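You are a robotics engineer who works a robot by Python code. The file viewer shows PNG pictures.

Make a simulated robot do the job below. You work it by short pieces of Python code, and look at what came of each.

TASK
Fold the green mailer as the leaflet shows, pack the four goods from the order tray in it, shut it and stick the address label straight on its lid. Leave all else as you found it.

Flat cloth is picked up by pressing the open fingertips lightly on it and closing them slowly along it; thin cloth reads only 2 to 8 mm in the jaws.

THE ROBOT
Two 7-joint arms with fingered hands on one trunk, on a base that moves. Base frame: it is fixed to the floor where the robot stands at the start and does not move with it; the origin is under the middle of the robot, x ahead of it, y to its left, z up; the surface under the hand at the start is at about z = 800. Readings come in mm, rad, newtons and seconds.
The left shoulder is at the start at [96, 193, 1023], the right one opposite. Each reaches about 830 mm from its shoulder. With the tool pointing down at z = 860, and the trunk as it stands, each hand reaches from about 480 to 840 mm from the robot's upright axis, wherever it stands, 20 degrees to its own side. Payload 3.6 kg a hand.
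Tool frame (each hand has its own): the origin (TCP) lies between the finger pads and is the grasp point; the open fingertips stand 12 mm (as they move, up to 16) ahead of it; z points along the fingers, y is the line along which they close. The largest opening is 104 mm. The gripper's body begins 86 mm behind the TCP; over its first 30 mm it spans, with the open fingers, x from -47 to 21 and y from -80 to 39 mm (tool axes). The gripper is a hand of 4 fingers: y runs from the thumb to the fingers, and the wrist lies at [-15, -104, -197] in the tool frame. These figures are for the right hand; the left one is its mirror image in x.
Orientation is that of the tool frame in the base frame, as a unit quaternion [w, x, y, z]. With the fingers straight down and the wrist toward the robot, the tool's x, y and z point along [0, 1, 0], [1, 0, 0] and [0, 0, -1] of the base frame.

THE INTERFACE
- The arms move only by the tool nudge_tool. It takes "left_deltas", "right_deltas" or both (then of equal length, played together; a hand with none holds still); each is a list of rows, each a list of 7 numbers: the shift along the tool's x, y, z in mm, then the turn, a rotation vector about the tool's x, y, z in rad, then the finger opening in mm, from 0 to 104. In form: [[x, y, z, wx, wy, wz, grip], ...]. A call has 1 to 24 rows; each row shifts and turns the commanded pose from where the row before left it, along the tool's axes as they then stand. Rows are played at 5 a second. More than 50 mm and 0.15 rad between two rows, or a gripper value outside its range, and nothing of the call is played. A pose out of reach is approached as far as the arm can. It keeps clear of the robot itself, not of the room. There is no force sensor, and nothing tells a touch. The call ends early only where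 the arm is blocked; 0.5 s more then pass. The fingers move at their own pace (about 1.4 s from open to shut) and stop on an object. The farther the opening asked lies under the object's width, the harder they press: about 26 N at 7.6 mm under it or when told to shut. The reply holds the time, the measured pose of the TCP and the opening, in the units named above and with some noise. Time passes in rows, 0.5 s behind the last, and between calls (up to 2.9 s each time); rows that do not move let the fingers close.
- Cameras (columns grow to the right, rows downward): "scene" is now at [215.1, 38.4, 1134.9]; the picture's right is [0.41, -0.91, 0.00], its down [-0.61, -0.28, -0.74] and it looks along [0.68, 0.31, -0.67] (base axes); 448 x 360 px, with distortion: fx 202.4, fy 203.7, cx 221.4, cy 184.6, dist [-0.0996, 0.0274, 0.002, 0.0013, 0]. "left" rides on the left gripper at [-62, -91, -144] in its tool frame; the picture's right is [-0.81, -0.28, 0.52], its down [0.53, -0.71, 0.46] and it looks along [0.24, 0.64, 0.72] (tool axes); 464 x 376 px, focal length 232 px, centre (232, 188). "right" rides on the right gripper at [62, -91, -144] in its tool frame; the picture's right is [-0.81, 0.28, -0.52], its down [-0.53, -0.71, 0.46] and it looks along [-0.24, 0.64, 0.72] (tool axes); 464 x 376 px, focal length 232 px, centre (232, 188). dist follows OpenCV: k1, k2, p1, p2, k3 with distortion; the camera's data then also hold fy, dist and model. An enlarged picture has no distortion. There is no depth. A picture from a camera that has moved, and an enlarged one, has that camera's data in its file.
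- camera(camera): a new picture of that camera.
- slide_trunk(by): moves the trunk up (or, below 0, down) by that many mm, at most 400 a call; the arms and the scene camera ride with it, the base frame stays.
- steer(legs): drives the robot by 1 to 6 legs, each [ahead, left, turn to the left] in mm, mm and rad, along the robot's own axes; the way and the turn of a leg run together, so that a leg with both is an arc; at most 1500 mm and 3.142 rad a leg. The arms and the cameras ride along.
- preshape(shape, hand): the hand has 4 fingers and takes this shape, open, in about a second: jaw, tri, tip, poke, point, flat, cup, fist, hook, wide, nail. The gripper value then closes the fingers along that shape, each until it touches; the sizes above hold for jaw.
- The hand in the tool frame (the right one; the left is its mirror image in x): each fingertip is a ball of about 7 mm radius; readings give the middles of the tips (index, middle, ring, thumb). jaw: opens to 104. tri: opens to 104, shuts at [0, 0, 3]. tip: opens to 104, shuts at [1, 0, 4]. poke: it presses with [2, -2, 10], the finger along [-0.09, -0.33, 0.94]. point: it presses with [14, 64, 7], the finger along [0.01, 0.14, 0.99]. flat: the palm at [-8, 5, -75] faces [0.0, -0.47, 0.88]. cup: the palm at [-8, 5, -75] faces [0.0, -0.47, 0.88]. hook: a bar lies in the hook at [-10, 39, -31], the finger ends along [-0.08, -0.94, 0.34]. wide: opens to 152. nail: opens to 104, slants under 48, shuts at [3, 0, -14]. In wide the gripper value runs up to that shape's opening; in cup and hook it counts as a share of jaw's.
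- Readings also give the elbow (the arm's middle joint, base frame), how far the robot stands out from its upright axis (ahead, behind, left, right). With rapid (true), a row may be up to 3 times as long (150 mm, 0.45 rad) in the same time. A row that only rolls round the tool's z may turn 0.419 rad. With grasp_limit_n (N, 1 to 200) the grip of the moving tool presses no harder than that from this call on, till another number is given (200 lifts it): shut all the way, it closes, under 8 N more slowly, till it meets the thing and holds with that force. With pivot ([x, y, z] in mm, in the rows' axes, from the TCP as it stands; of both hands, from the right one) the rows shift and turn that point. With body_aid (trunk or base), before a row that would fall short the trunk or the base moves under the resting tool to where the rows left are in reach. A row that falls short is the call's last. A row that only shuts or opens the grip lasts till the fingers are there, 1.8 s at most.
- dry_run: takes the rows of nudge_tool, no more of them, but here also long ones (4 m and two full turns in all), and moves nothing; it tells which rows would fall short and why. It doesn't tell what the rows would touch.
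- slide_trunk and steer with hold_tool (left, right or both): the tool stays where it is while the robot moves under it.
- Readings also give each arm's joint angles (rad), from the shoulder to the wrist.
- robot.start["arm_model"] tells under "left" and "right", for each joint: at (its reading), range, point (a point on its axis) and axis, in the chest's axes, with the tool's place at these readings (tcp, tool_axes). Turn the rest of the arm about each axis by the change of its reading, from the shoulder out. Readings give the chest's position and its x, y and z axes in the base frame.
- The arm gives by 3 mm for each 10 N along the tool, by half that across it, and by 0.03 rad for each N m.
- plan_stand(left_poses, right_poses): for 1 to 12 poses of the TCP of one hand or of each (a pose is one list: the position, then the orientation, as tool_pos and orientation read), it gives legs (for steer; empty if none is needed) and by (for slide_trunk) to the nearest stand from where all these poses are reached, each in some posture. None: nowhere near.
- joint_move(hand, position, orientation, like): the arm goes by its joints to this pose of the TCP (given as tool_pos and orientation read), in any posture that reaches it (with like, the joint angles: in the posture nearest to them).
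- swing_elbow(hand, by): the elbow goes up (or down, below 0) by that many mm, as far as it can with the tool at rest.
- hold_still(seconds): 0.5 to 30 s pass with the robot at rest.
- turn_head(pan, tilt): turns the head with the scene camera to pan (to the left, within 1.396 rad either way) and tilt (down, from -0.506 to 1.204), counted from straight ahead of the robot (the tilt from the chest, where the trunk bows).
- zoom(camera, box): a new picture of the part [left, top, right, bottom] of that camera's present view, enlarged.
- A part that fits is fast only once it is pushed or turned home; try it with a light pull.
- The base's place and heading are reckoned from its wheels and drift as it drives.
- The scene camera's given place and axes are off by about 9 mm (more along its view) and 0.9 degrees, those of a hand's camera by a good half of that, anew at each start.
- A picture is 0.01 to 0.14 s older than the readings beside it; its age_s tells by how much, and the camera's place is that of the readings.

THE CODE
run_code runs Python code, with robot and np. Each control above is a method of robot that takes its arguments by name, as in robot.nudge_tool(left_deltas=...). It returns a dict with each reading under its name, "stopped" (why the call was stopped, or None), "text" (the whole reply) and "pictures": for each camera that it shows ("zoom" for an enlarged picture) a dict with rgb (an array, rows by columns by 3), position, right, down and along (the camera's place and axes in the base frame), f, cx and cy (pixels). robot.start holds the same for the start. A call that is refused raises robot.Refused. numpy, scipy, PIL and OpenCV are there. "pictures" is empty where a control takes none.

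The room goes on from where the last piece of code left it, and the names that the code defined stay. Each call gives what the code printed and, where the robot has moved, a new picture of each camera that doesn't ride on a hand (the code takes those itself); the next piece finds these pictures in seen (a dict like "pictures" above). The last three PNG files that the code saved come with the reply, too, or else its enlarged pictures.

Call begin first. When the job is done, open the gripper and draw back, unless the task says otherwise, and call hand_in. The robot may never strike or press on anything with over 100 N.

Request:
begin()

```text
The code runs in /workdir/runs/start0.
time: 0.0
left_tool_pos: [395.2, 280.5, 1065.9]
left_orientation: [0.0, 0.707, 0.707, 0.0]
left_width: 103.6
left_shape: jaw
left_fingertips: [[-6.5, 58.4, 3.3], [11.1, 59.0, 4.2], [28.4, 60.4, -0.2], [-0.1, -58.6, 2.4]]
left_joint angles: [2.257, 1.22, -0.595, 2.194, 1.644, -2.011, 0.894]
left_elbow: [217.9, 480.2, 1051.2]
right_tool_pos: [543.7, -170.6, 1006.8]
right_orientation: [0.001, 0.707, 0.707, 0.0]
right_width: 103.6
right_shape: jaw
right_fingertips: [[6.0, 58.4, 2.5], [-11.4, 59.3, 3.7], [-28.3, 58.3, -0.5], [-0.2, -58.6, 1.9]]
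right_joint angles: [2.044, 0.67, -0.695, 1.934, 1.054, -2.011, 0.867]
right_elbow: [354.3, -372.2, 1001.9]
trunk travel left (down, up): [-250.0, 286.0]
robot x, y, heading: [0.9, -2.6, 0.002]
stands out: [620.0, 292.0, 556.0, 449.0]
chest position: [80.8, -1.2, 1035.0]
chest axes: [[0.8012, 0.0, -0.5984], [0.0, 1.0, 0.0], [0.5984, 0.0, 0.8012]]
head pan, tilt: [0.424, 0.731]
at 0 s; pictures: scene
```

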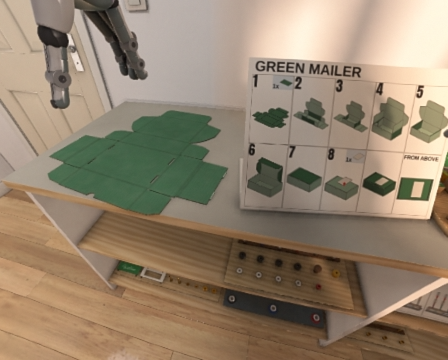

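```python
from PIL import Image
import os, json
print(robot.start.keys())
print(robot.start['text'][:300])
def save(p,name):
    Image.fromarray(np.asarray(p['rgb']).astype(np.uint8)).save(name)
r=robot.zoom(camera='scene',box=[235,50,448,220])
print(r.keys()); p=r['pictures']['zoom']; print({k:(v if k!='rgb' else v.shape) for k,v in p.items()})
save(p,'a.png')
r=robot.zoom(camera='scene',box=[40,90,240,230]); save(r['pictures']['zoom'],'b.png')
print(robot.start['arm_model'])
```

```text
dict_keys(['stopped', 'text', 'time', 'left_tool_pos', 'left_orientation', 'left_width', 'left_shape', 'left_fingertips', 'left_joint angles', 'left_elbow', 'right_tool_pos', 'right_orientation', 'right_width', 'right_shape', 'right_fingertips', 'right_joint angles', 'right_elbow', 'trunk travel left (down, up)', 'robot x, y, heading', 'stands out', 'chest position', 'chest axes', 'head pan, tilt', 'pictures', 'arm_model'])
time: 0.0
left_tool_pos: [395.2, 280.5, 1065.9]
left_orientation: [0.0, 0.707, 0.707, 0.0]
left_width: 103.6
left_shape: jaw
left_fingertips: [[-6.5, 58.4, 3.3], [11.1, 59.0, 4.2], [28.4, 60.4, -0.2], [-0.1, -58.6, 2.4]]
left_joint angles: [2.257, 1.22, -0.595, 2.194, 1.644, -2.011, 0.894]
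left_elbo
dict_keys(['stopped', 'text', '1.91 times; it has an f, cx and cy of its own', 'pictures'])
{'position': array([ 215.1,   38.4, 1134.9]), 'right': array([ 0.412 , -0.9112,  0.    ]), 'down': array([-0.6086, -0.2752, -0.7442]), 'along': array([ 0.6781,  0.3066, -0.6679]), 'f': 386.6, 'cx': -26.0, 'cy': 284.1, 'age_s': 0.041, 'rgb': (358, 448, 3)}
{'left': {'at': [2.25619, 1.22033, -0.59568, 2.19458, 1.64427, -2.0101, 0.89291], 'range': [[-1.15192, 2.96706], [-0.40143, 2.56563], [-2.56563, 2.56563], [0.03491, 2.51327], [-2.86234, 2.86234], [-2.00713, 2.00713], [-3.00197, 3.00197]], 'point': [[20.0, 124.6, 0.0], [20.0, 192.6, 0.0], [44.9, 280.5, 20.3], [99.6, 480.0, 96.2], [80.9, 434.0, 179.2], [32.0, 295.9, 309.2], [84.8, 295.9, 293.8]], 'axis': [[0.0, -1.0, 0.0], [-0.633, 0.0, 0.7741], [-0.2658, -0.9392, -0.2174], [0.957, -0.2843, 0.0578], [0.2495, 0.705, -0.6639], [-0.2178, -0.6272, -0.7478], [-0.9601, 0.0, 0.2797]], 'slides': [False, False, False, False, False, False, False], 'tcp': [233.7, 280.9, 213.7], 'tool_axes': [[0.0, 1.0, -0.0001], [0.8012, 0.0001, 0.5984], [0.5984, 0.0, -0.8012]]}, 'right': {'at': [2.04465, 0.67073, -0.69516, 1.93435, 1.05383, -2.0101, 0.86708], 'range': [[-1.15192, 2.96706], [-0.40143, 2.56563], [-2.56563, 2.56563], [0.03491, 2.51327], [-2.86234, 2.86234], [-2.00713, 2.00713], [-3.00197, 3.00197]], 'point': [[20.0, -124.6, 0.0], [20.0, -192.6, 0.0], [85.3, -250.8, 33.5], [237.6, -371.9, 136.7], [234.1, -320.0, 218.2], [186.3, -184.9, 351.7], [239.1, -184.9, 336.3]], 'axis': [[0.0, -1.0, 0.0], [0.4563, 0.0, -0.8898], [0.6971, -0.6215, 0.3574], [-0.717, -0.6016, 0.3523], [-0.2442, 0.69, 0.6813], [0.2133, -0.6472, 0.7319], [0.96, -0.0001, -0.2799]], 'slides': [False, False, False, False, False, False, False], 'tcp': [388.0, -169.9, 256.1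], 'tool_axes': [[0.0001, 1.0, 0.0], [0.8013, -0.0001, 0.5983], [0.5983, 0.0, -0.8013]]}}
at 0 s; pictures: a.png, b.png
```

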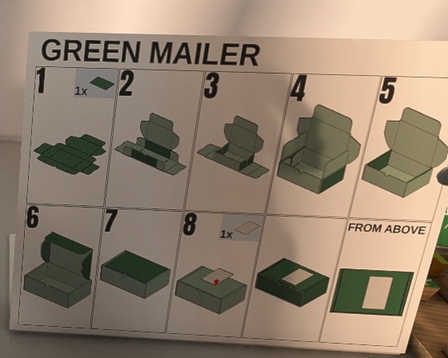

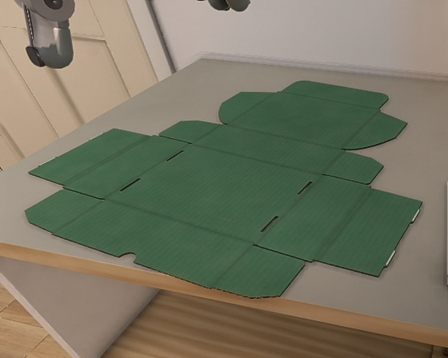

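```python
def Z(cam,box):
    return robot.zoom(camera=cam,box=box)['pictures']['zoom']
robot.turn_head(pan=0.0,tilt=0.62)
p=robot.camera(camera='scene')['pictures']['scene']; save(p,'a.png'); print({k:v for k,v in p.items() if k!='rgb'})
```

```text
{'position': array([ 228.4,   -0. , 1145.6]), 'right': array([ 1.e-04, -1.e+00,  0.e+00]), 'down': array([-5.805e-01, -1.000e-04, -8.142e-01]), 'along': array([ 8.142e-01,  1.000e-04, -5.805e-01]), 'f': 202.4, 'cx': 221.4, 'cy': 184.6, 'fy': 203.7, 'dist': array([-0.0996,  0.0274,  0.002 ,  0.0013,  0.    ]), 'model': 'radial', 'age_s': 0.051}
at 1 s; pictures: scene, a.png
```

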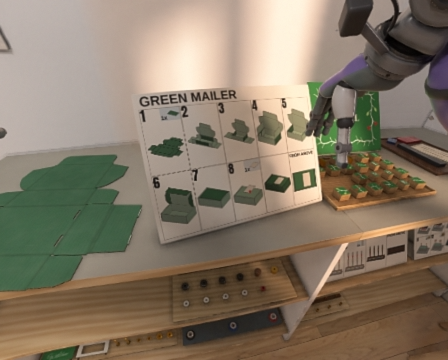

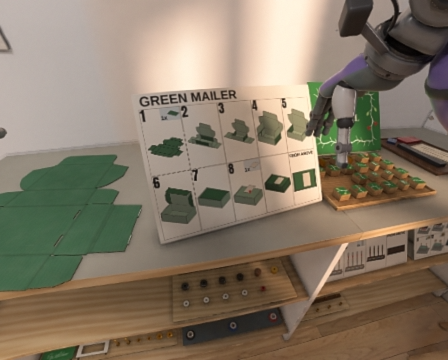

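```python
def mosaic(ps,name,cols=2,scale=1):
    ims=[np.asarray(p['rgb'] if isinstance(p,dict) else p).astype(np.uint8) for p in ps]
    h=max(i.shape[0] for i in ims); w=max(i.shape[1] for i in ims)
    rows=(len(ims)+cols-1)//cols
    M=np.zeros((rows*h,cols*w,3),np.uint8)
    for k,i in enumerate(ims):
        M[(k//cols)*h:(k//cols)*h+i.shape[0],(k%cols)*w:(k%cols)*w+i.shape[1]]=i
    im=Image.fromarray(M)
    if scale!=1: im=im.resize((int(im.width*scale),int(im.height*scale)),Image.LANCZOS)
    im.save(name)
mosaic([Z('scene',b) for b in [[135,105,195,165],[180,110,230,160],[215,108,260,153],[248,102,293,152]]],'a.png',scale=1.3)
mosaic([Z('scene',b) for b in [[275,100,325,150],[153,178,203,230],[190,170,235,215],[225,160,270,210]]],'b.png',scale=1.3)
mosaic([Z('scene',b) for b in [[255,160,300,205],[283,150,328,200]]],'c.png',scale=1.3)
```

```text
at 1 s; pictures: a.png, b.png, c.png
```

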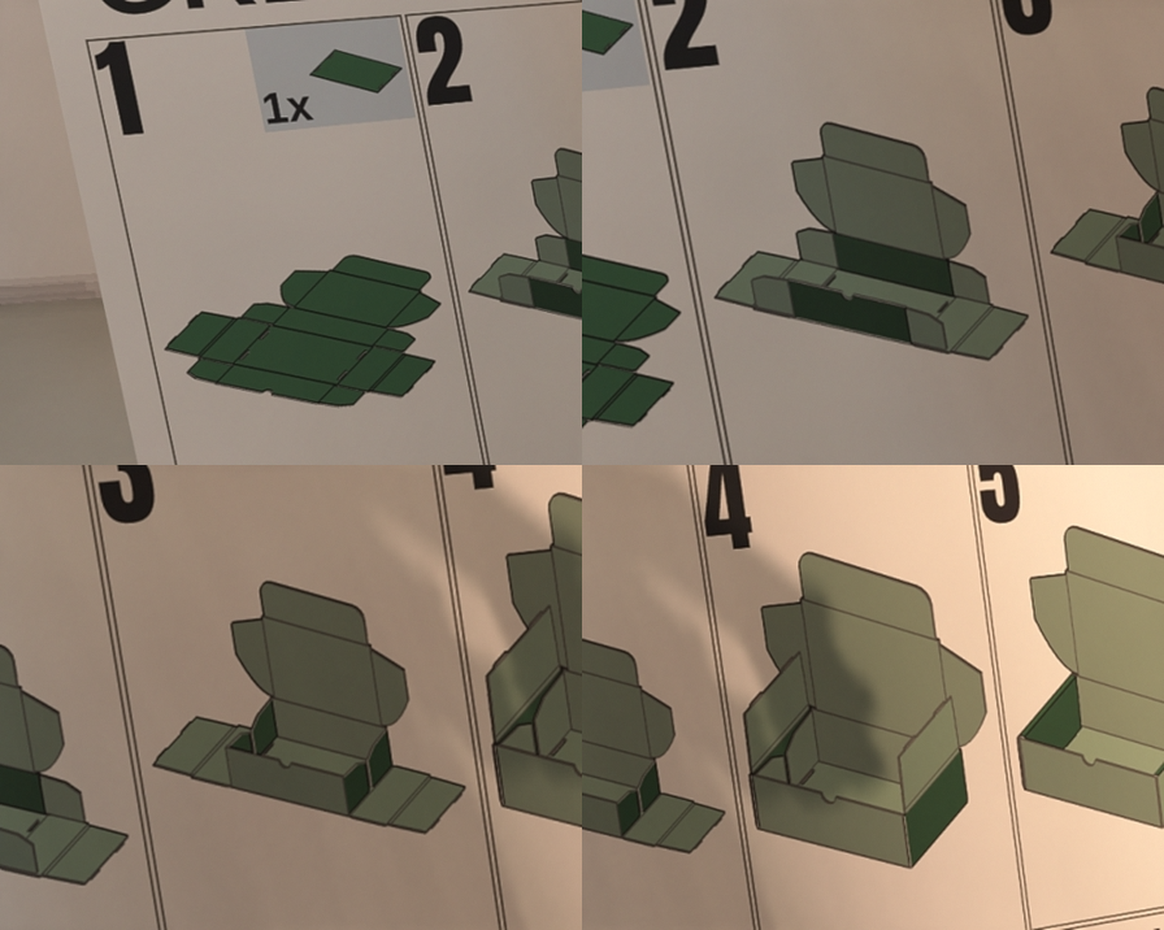

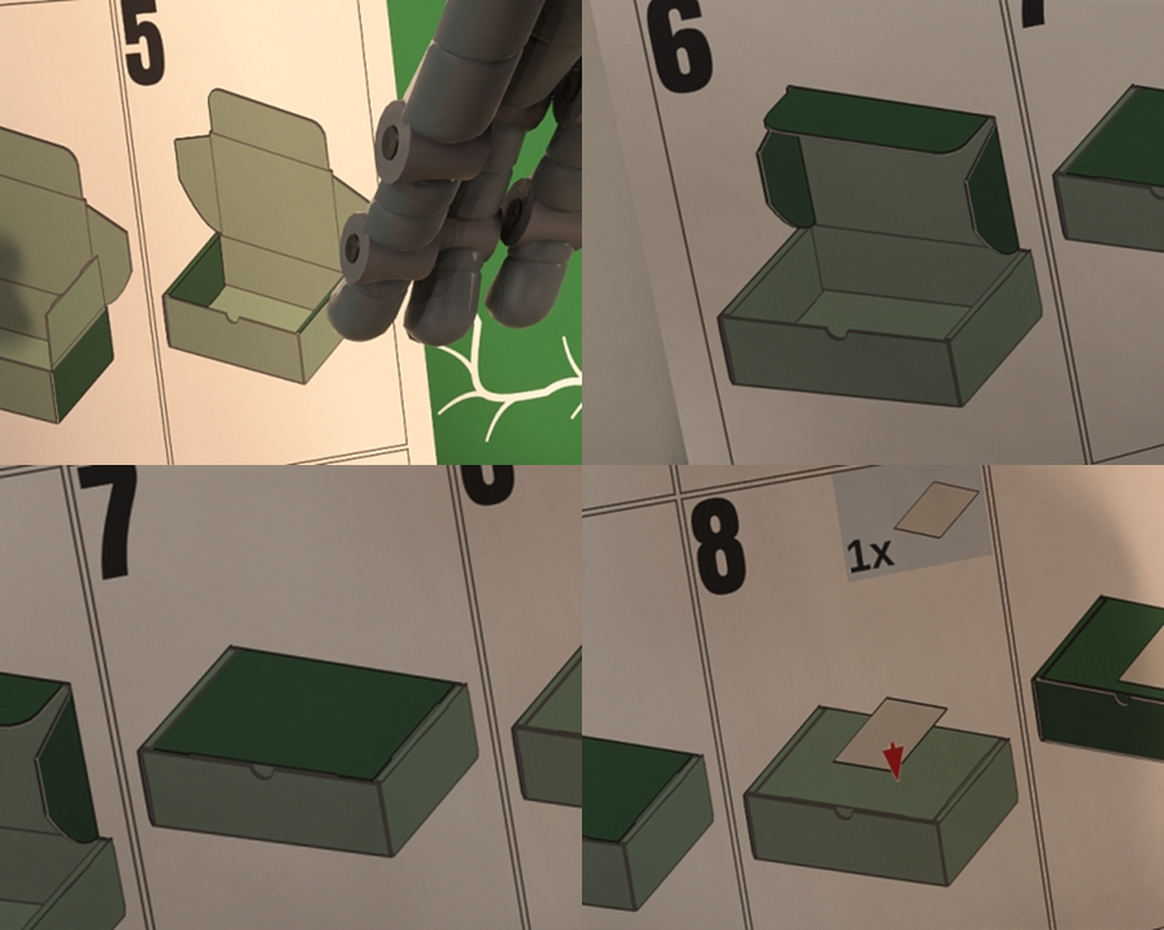

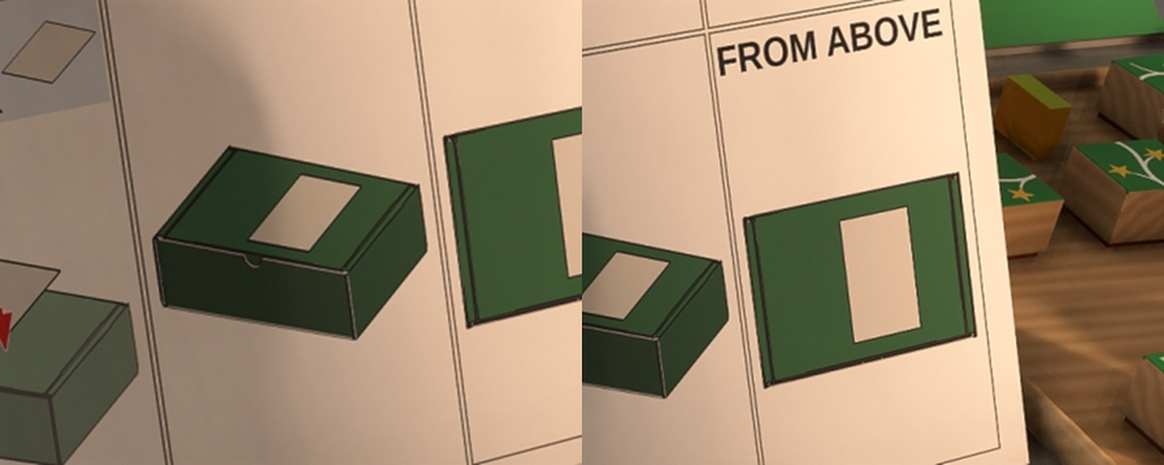

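```python
ps=[]
for pan,tilt in [(1.39,0.5),(0.8,0.5),(-0.7,0.5),(-1.39,0.5)]:
    robot.turn_head(pan=pan,tilt=tilt)
    ps.append(robot.camera(camera='scene')['pictures']['scene'])
mosaic(ps,'a.png',scale=1.5)
mosaic([robot.camera(camera=c)['pictures'][c] for c in ['left','right']],'b.png',scale=1.5)
```

```text
at 8 s; pictures: scene, a.png, b.png
```

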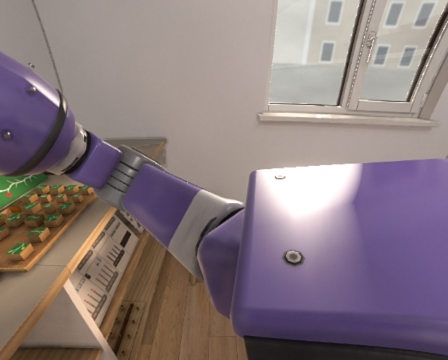

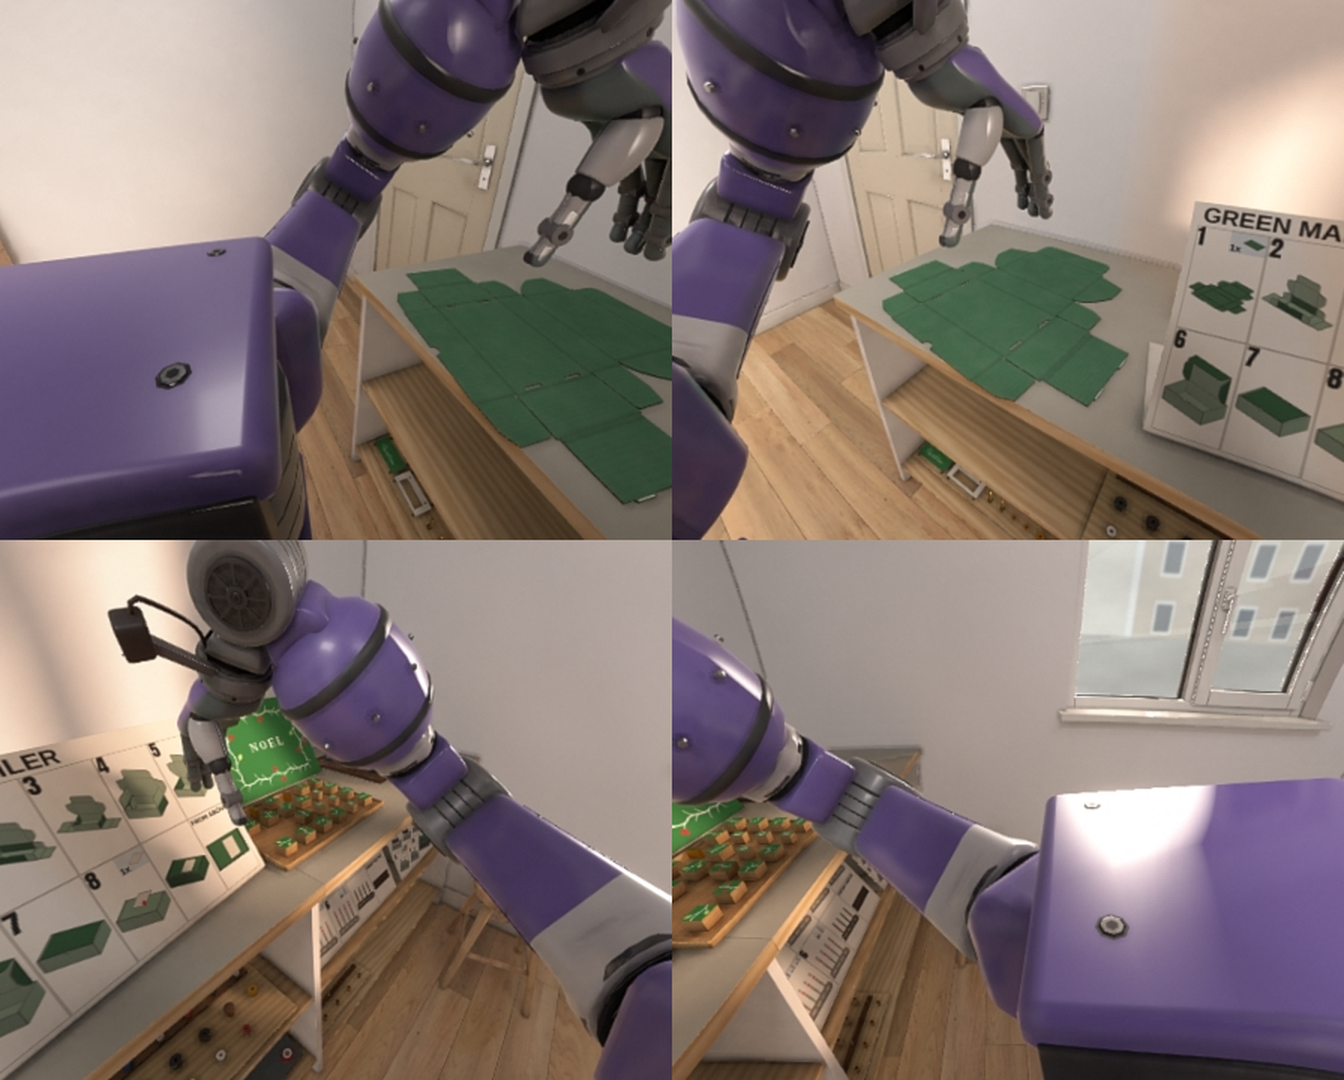

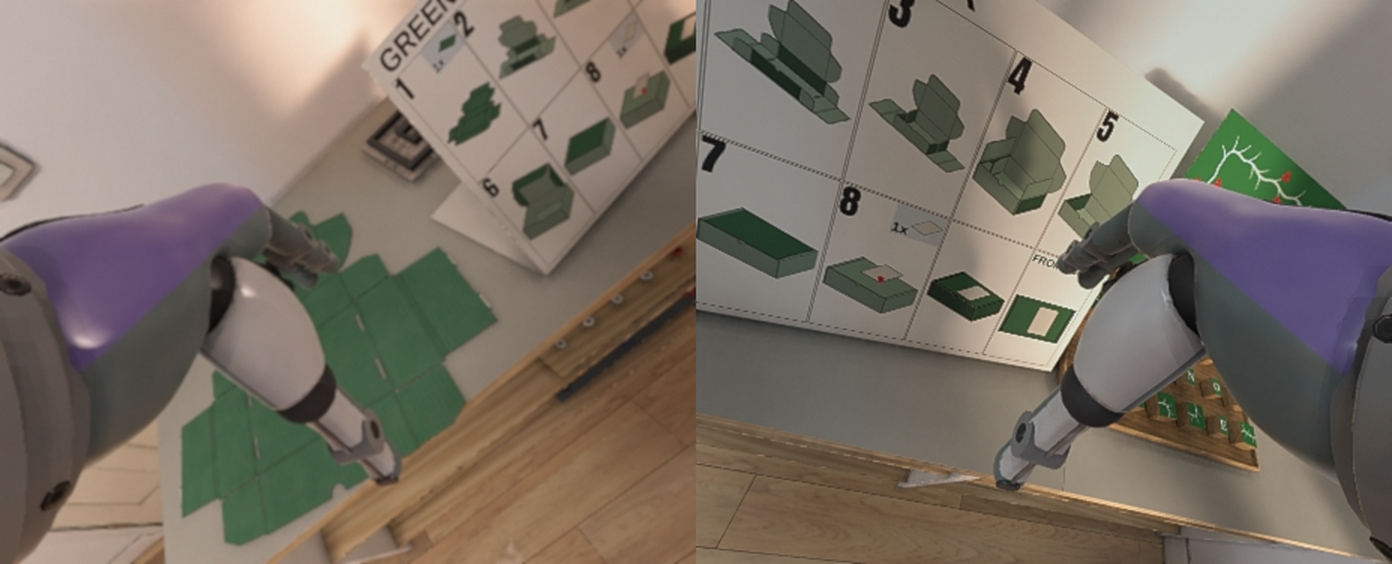

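```python
r=robot.slide_trunk(by=280); print(r['text'])
ps=[]
for pan,tilt in [(0.7,0.8),(0.0,0.8),(-0.6,0.7),(-1.1,0.7)]:
    robot.turn_head(pan=pan,tilt=tilt)
    ps.append(robot.camera(camera='scene')['pictures']['scene'])
mosaic(ps,'a.png',scale=1.5)
mosaic([robot.camera(camera=c)['pictures'][c] for c in ['left','right']],'b.png',scale=1.5)
```

```text
time: 12.3
left_tool_pos: [396.2, 282.2, 1344.5]
left_orientation: [0.0, 0.707, 0.707, -0.001]
left_width: 103.6
left_shape: jaw
left_fingertips: [[-6.5, 58.4, 3.3], [11.1, 59.0, 4.2], [28.4, 60.4, -0.2], [-0.1, -58.6, 2.4]]
left_joint angles: [1.721, 1.059, -0.688, 1.967, 1.395, -1.951, 0.737]
left_elbow: [179.2, 455.8, 1327.7]
right_tool_pos: [543.5, -169.4, 1286.2]
right_orientation: [-0.003, 0.706, 0.708, -0.003]
right_width: 103.7
right_shape: jaw
right_fingertips: [[6.0, 58.4, 2.5], [-11.4, 59.3, 3.7], [-28.3, 58.3, -0.5], [-0.2, -58.6, 1.9]]
right_joint angles: [1.569, 0.518, -0.698, 1.569, 0.86, -1.881, 0.625]
right_elbow: [290.0, -330.1, 1282.1]
trunk travel left (down, up): [-530.0, 6.0]
robot x, y, heading: [1.0, -2.6, 0.002]
stands out: [621.0, 260.0, 533.0, 409.0]
chest position: [-9.4, 0.1, 1309.8]
chest axes: [[0.9881, 0.0, -0.154], [0.0, 1.0, 0.0], [0.154, 0.0, 0.9881]]
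head pan, tilt: [-1.391, 0.501]
at 19 s; pictures: scene, a.png, b.png
```

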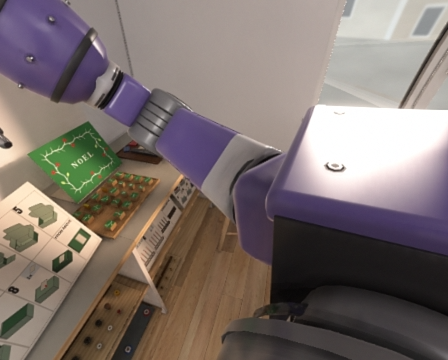

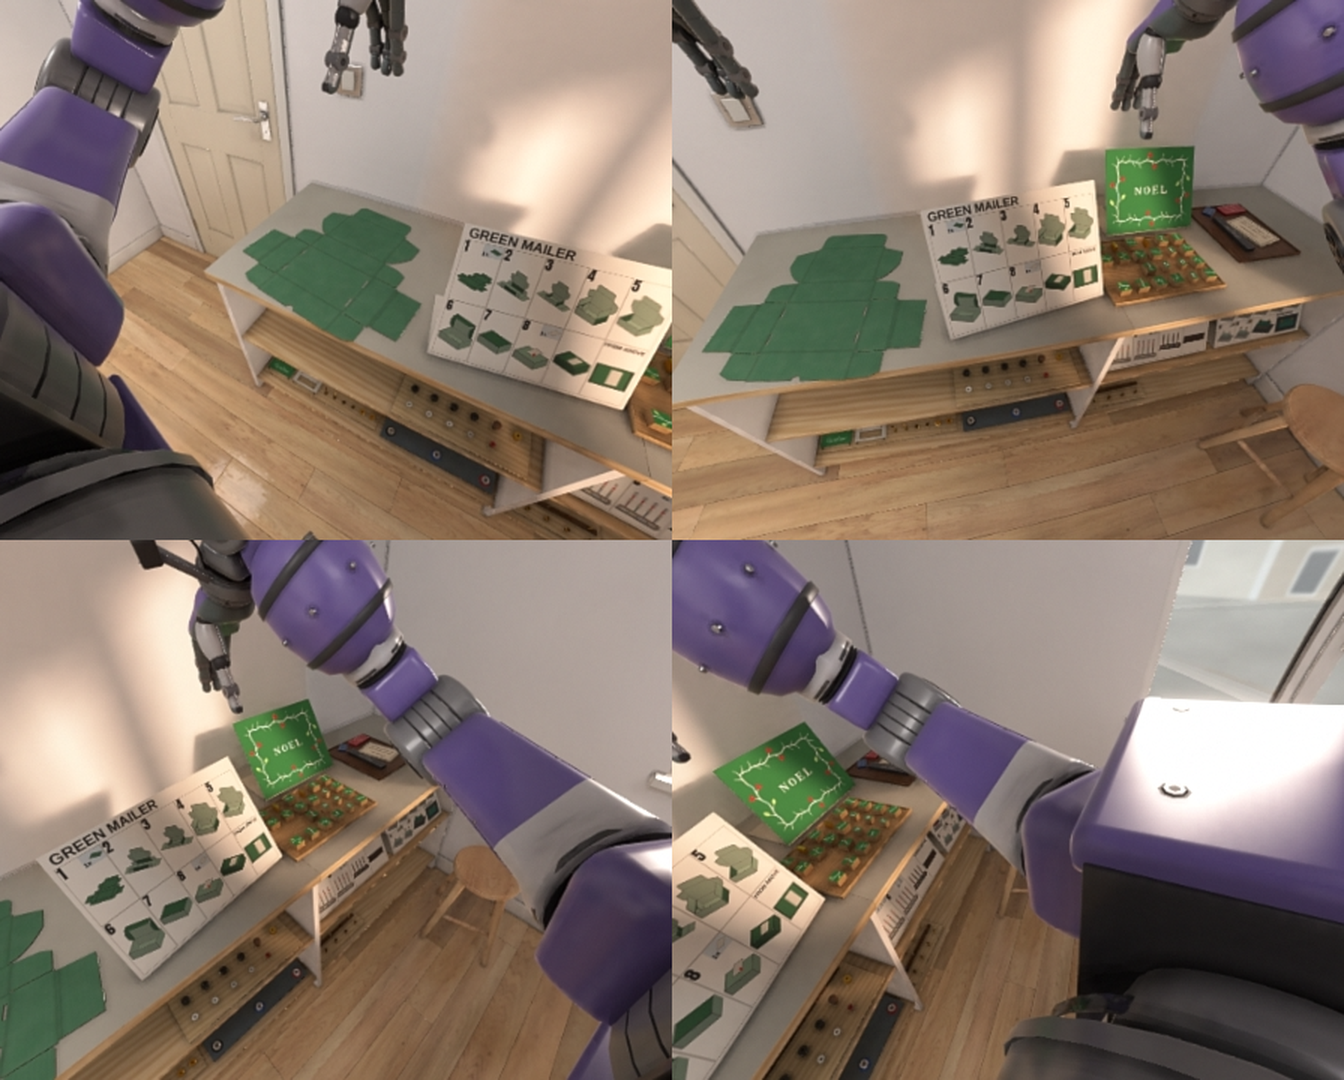

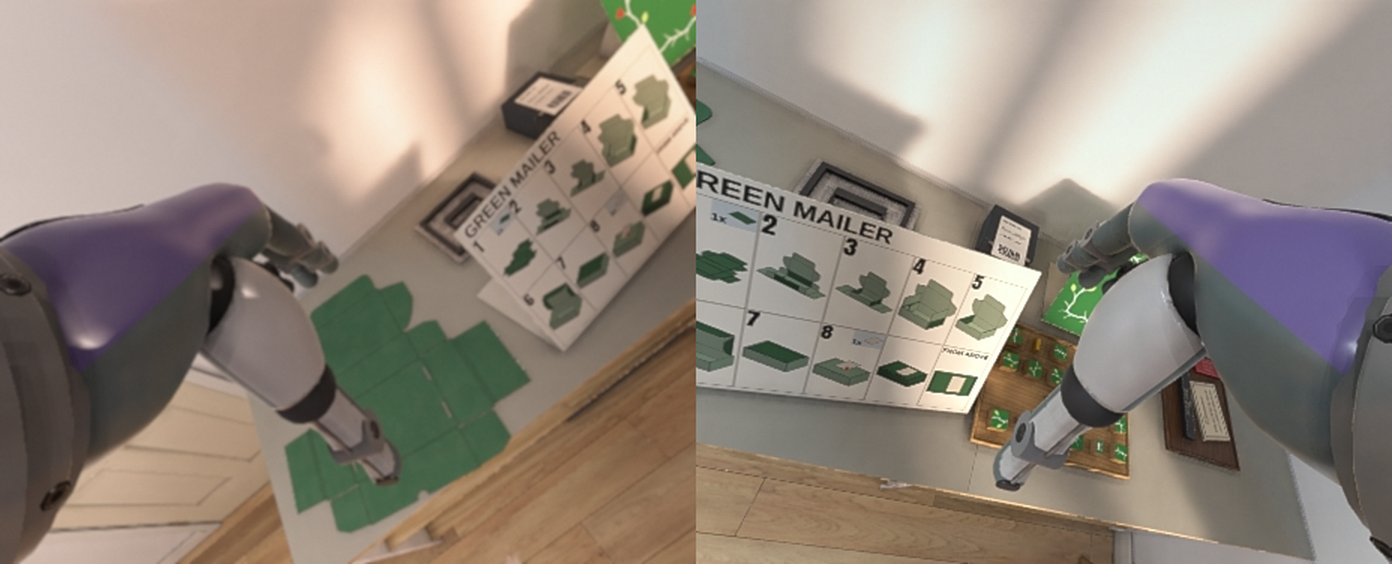

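```python
robot.turn_head(pan=0.0,tilt=0.8)
a=Z('scene',[335,120,430,195]); b=Z('right',[175,125,245,190]); c=Z('right',[55,95,165,175]); d=Z('right',[290,220,400,325])
e=Z('left',[320,35,400,105]); f=Z('left',[265,105,345,185])
mosaic([a,b,c,d],'a.png',scale=1.4); mosaic([e,f],'b.png',scale=1.4)
mosaic([Z('scene',[80,230,300,330]),Z('scene',[270,190,448,300])],'c.png',scale=1.5)
```

```text
at 21 s; pictures: scene, a.png, b.png, c.png
```

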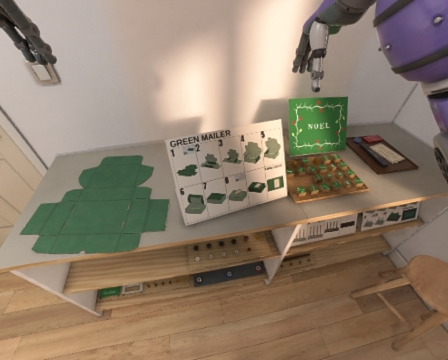

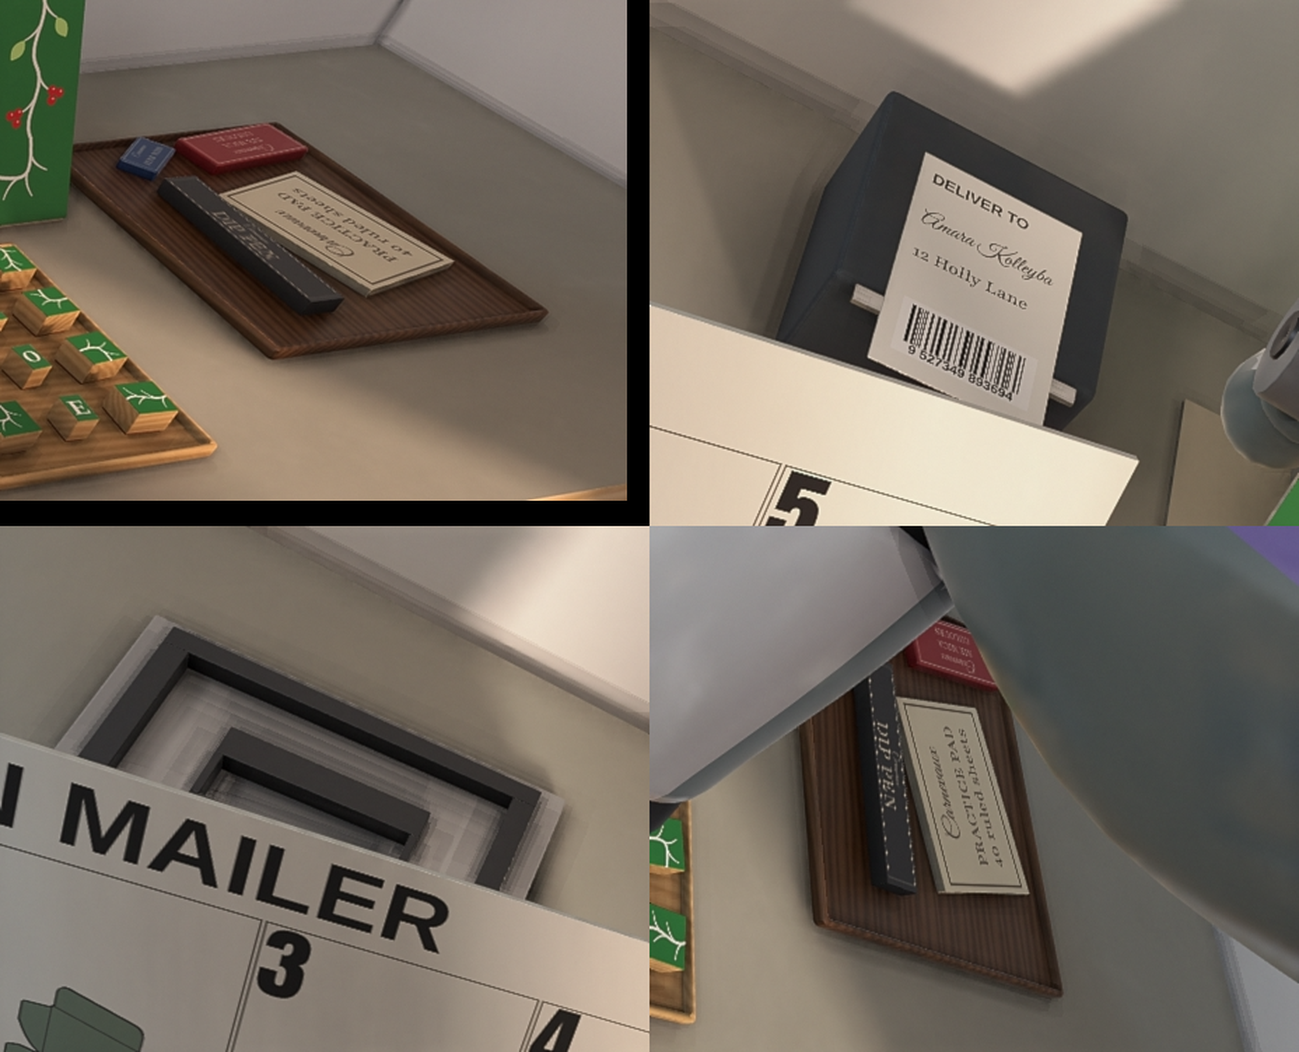

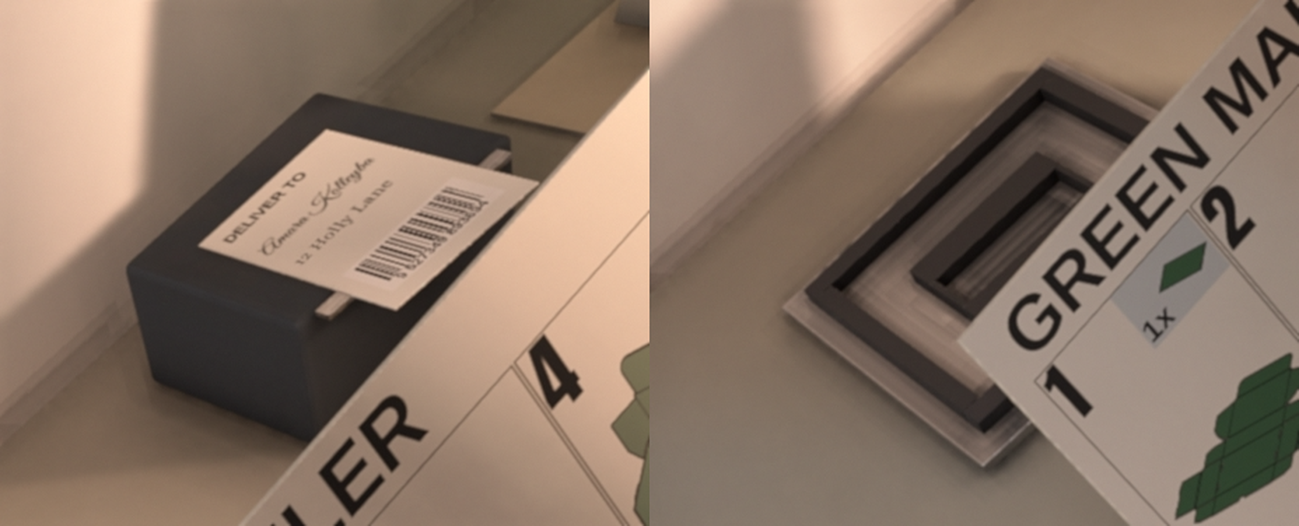

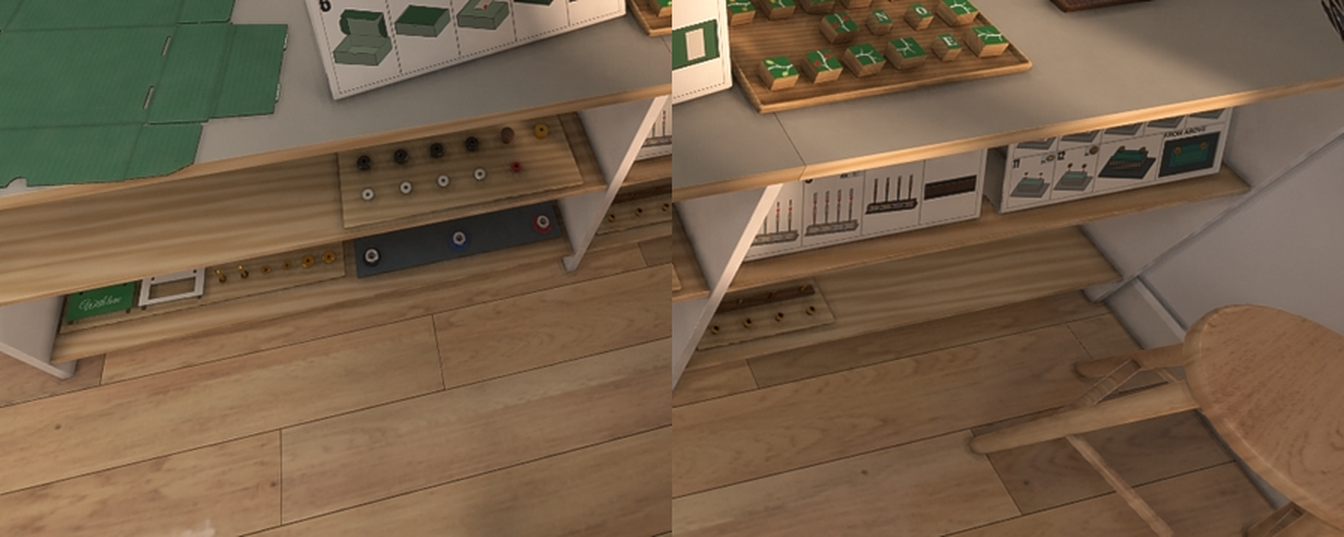

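```python
import cv2, time
from scipy.spatial.transform import Rotation as Rot
np.set_printoptions(precision=3,suppress=True,linewidth=160)
def camR(p): return np.array([p['right'],p['down'],p['along']],float)
def camK(p): return np.array([[p['f'],0,p['cx']],[0,p.get('fy',p['f']),p['cy']],[0,0,1.]])
def proj(p,X):
    X=np.asarray(X,float); sh=X.shape[:-1]; X=X.reshape(-1,3)
    c=(X-p['position'])@camR(p).T
    z=np.where(c[:,2]>1,c[:,2],np.nan)
    x=c[:,0]/z; y=c[:,1]/z
    if 'dist' in p:
        k1,k2,p1,p2,k3=p['dist']; r2=x*x+y*y; rad=1+k1*r2+k2*r2*r2+k3*r2**3
        x,y=x*rad+2*p1*x*y+p2*(r2+2*x*x), y*rad+p1*(r2+2*y*y)+2*p2*x*y
    return np.stack([p['f']*x+p['cx'],p.get('fy',p['f'])*y+p['cy']],-1).reshape(*sh,2)
def ray(p,uv):
    uv=np.array(uv,float).reshape(-1,1,2)
    n=cv2.undistortPoints(uv,camK(p),np.array(p.get('dist',np.zeros(5)),float)).reshape(-1,2)
    d=np.c_[n,np.ones(len(n))]@camR(p); d/=np.linalg.norm(d,axis=1)[:,None]
    return d[0] if len(d)==1 else d
def onz(p,uv,z):
    d=np.atleast_2d(ray(p,uv)); t=(z-p['position'][2])/d[:,2]
    X=p['position']+d*t[:,None]
    return X[0] if len(X)==1 else X
def tri(obs):
    A=np.zeros((3,3)); b=np.zeros(3)
    for p,uv in obs:
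        d=ray(p,uv); M=np.eye(3)-np.outer(d,d); A+=M; b+=M@p['position']
    X=np.linalg.solve(A,b)
    return X,[float(np.linalg.norm(np.cross(X-p['position'],ray(p,uv)))) for p,uv in obs]
def ortho(p,xr,yr,z,s=1.0,grid=100,T=None):
    # picture: up=+x, left=+y
    xs=np.arange(xr[1],xr[0],-1/s); ys=np.arange(yr[1],yr[0],-1/s)
    X,Y=np.meshgrid(xs,ys,indexing='ij'); P=np.stack([X,Y,np.full_like(X,z)],-1)
    if T is not None: P=P@T[:3,:3].T+T[:3,3]
    uv=np.nan_to_num(proj(p,P),nan=-10).astype(np.float32)
    im=cv2.remap(np.ascontiguousarray(p['rgb']).astype(np.uint8),uv[...,0],uv[...,1],cv2.INTER_CUBIC)
    if grid:
        ov=im.copy()
        for x in np.arange(np.ceil(xr[0]/grid)*grid,xr[1],grid):
            v=int(round((xr[1]-x)*s)); cv2.line(ov,(0,v),(im.shape[1],v),(255,255,0),1); cv2.putText(im,str(int(x)),(2,v-2),0,0.4,(255,255,0),1);cv2.putText(ov,str(int(x)),(2,v-2),0,0.4,(255,255,0),1)
        for y in np.arange(np.ceil(yr[0]/grid)*grid,yr[1],grid):
            u=int(round((yr[1]-y)*s)); cv2.line(ov,(u,0),(u,im.shape[0]),(255,255,0),1); cv2.putText(im,str(int(y)),(u+2,12),0,0.4,(255,255,0),1);cv2.putText(ov,str(int(y)),(u+2,12),0,0.4,(255,255,0),1)
        im=cv2.addWeighted(im,0.75,ov,0.25,0)
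    return im
def C(c): return robot.camera(camera=c)['pictures'][c]
def sv(im,name='a.png'): Image.fromarray(im).save(name)
p=C('scene'); P0=p
sv(ortho(p,(0,1400),(-1300,1100),800,0.6))
print(tri([(p,(85,252)),(robot.start['pictures']['scene'],(96,204))]))
```

```text
(array([409.773, 502.39 , 741.104]), [6.596640798979511, 6.596640798979436])
at 21 s; pictures: a.png
```

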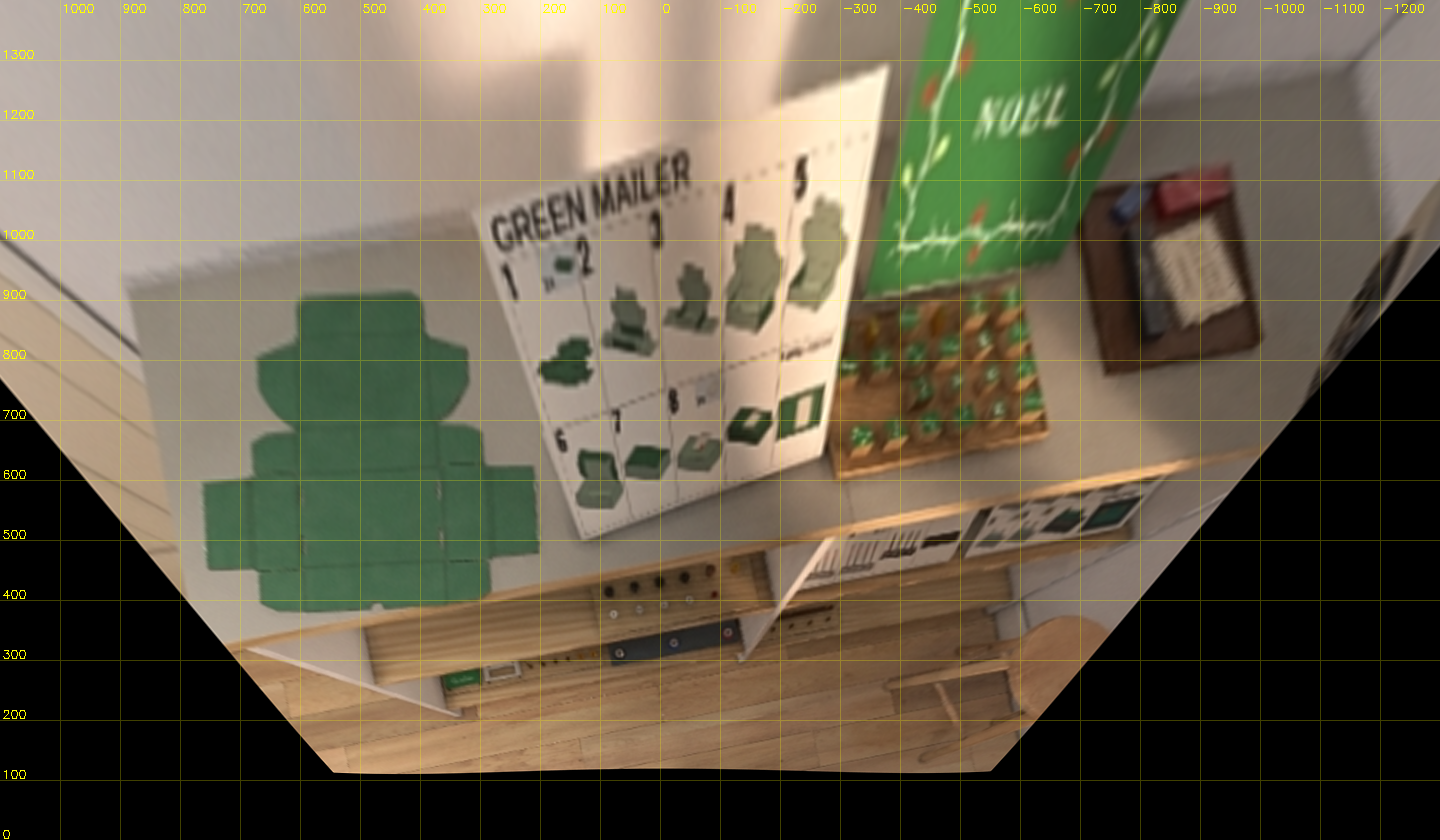

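```python
S={}
def upd(r):
    for k,v in r.items():
        if k not in('pictures','text'): S[k]=v
    return r
def st():
    for k in ['time','stopped','left_tool_pos','left_orientation','left_width','right_tool_pos','right_orientation','right_width','robot x, y, heading','chest position','trunk travel left (down, up)']:
        print(k,S.get(k),end='; ')
    print()
r=upd(robot.steer(legs=[[-80,0,0],[0,465,0],[0,0,0.04]])); print(r['text'])
upd(robot.turn_head(pan=0,tilt=0.85))
p=C('scene'); P1=p
z=Z('scene',[120,90,330,260]); mosaic([z],'b.png',cols=1,scale=2.5)
sv(ortho(z,(330,980),(150,820),800,1.6))
```

```text
time: 26.5
left_tool_pos: [301.3, 761.5, 1346.0]
left_orientation: [0.002, 0.691, 0.722, 0.0]
left_width: 103.6
left_shape: jaw
left_fingertips: [[-6.5, 58.4, 3.3], [11.1, 59.0, 4.2], [28.4, 60.4, -0.2], [-0.1, -58.6, 2.4]]
left_joint angles: [1.724, 1.061, -0.686, 1.969, 1.396, -1.953, 0.738]
left_elbow: [74.5, 929.0, 1330.8]
right_tool_pos: [470.2, 317.0, 1286.4]
right_orientation: [-0.001, 0.691, 0.723, -0.002]
right_width: 103.7
right_shape: jaw
right_fingertips: [[6.0, 58.4, 2.5], [-11.4, 59.3, 3.7], [-28.3, 58.3, -0.5], [-0.2, -58.6, 1.9]]
right_joint angles: [1.569, 0.518, -0.698, 1.571, 0.859, -1.883, 0.625]
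right_elbow: [223.5, 148.6, 1286.1]
trunk travel left (down, up): [-528.0, 8.0]
robot x, y, heading: [-80.6, 463.0, 0.042]
stands out: [620.0, 260.0, 533.0, 410.0]
chest position: [-90.5, 462.9, 1308.5]
chest axes: [[0.9871, 0.0445, -0.1538], [-0.045, 0.999, 0.0004], [0.1537, 0.0065, 0.9881]]
head pan, tilt: [0.0, 0.801]
at 28 s; pictures: scene, b.png, a.png
```

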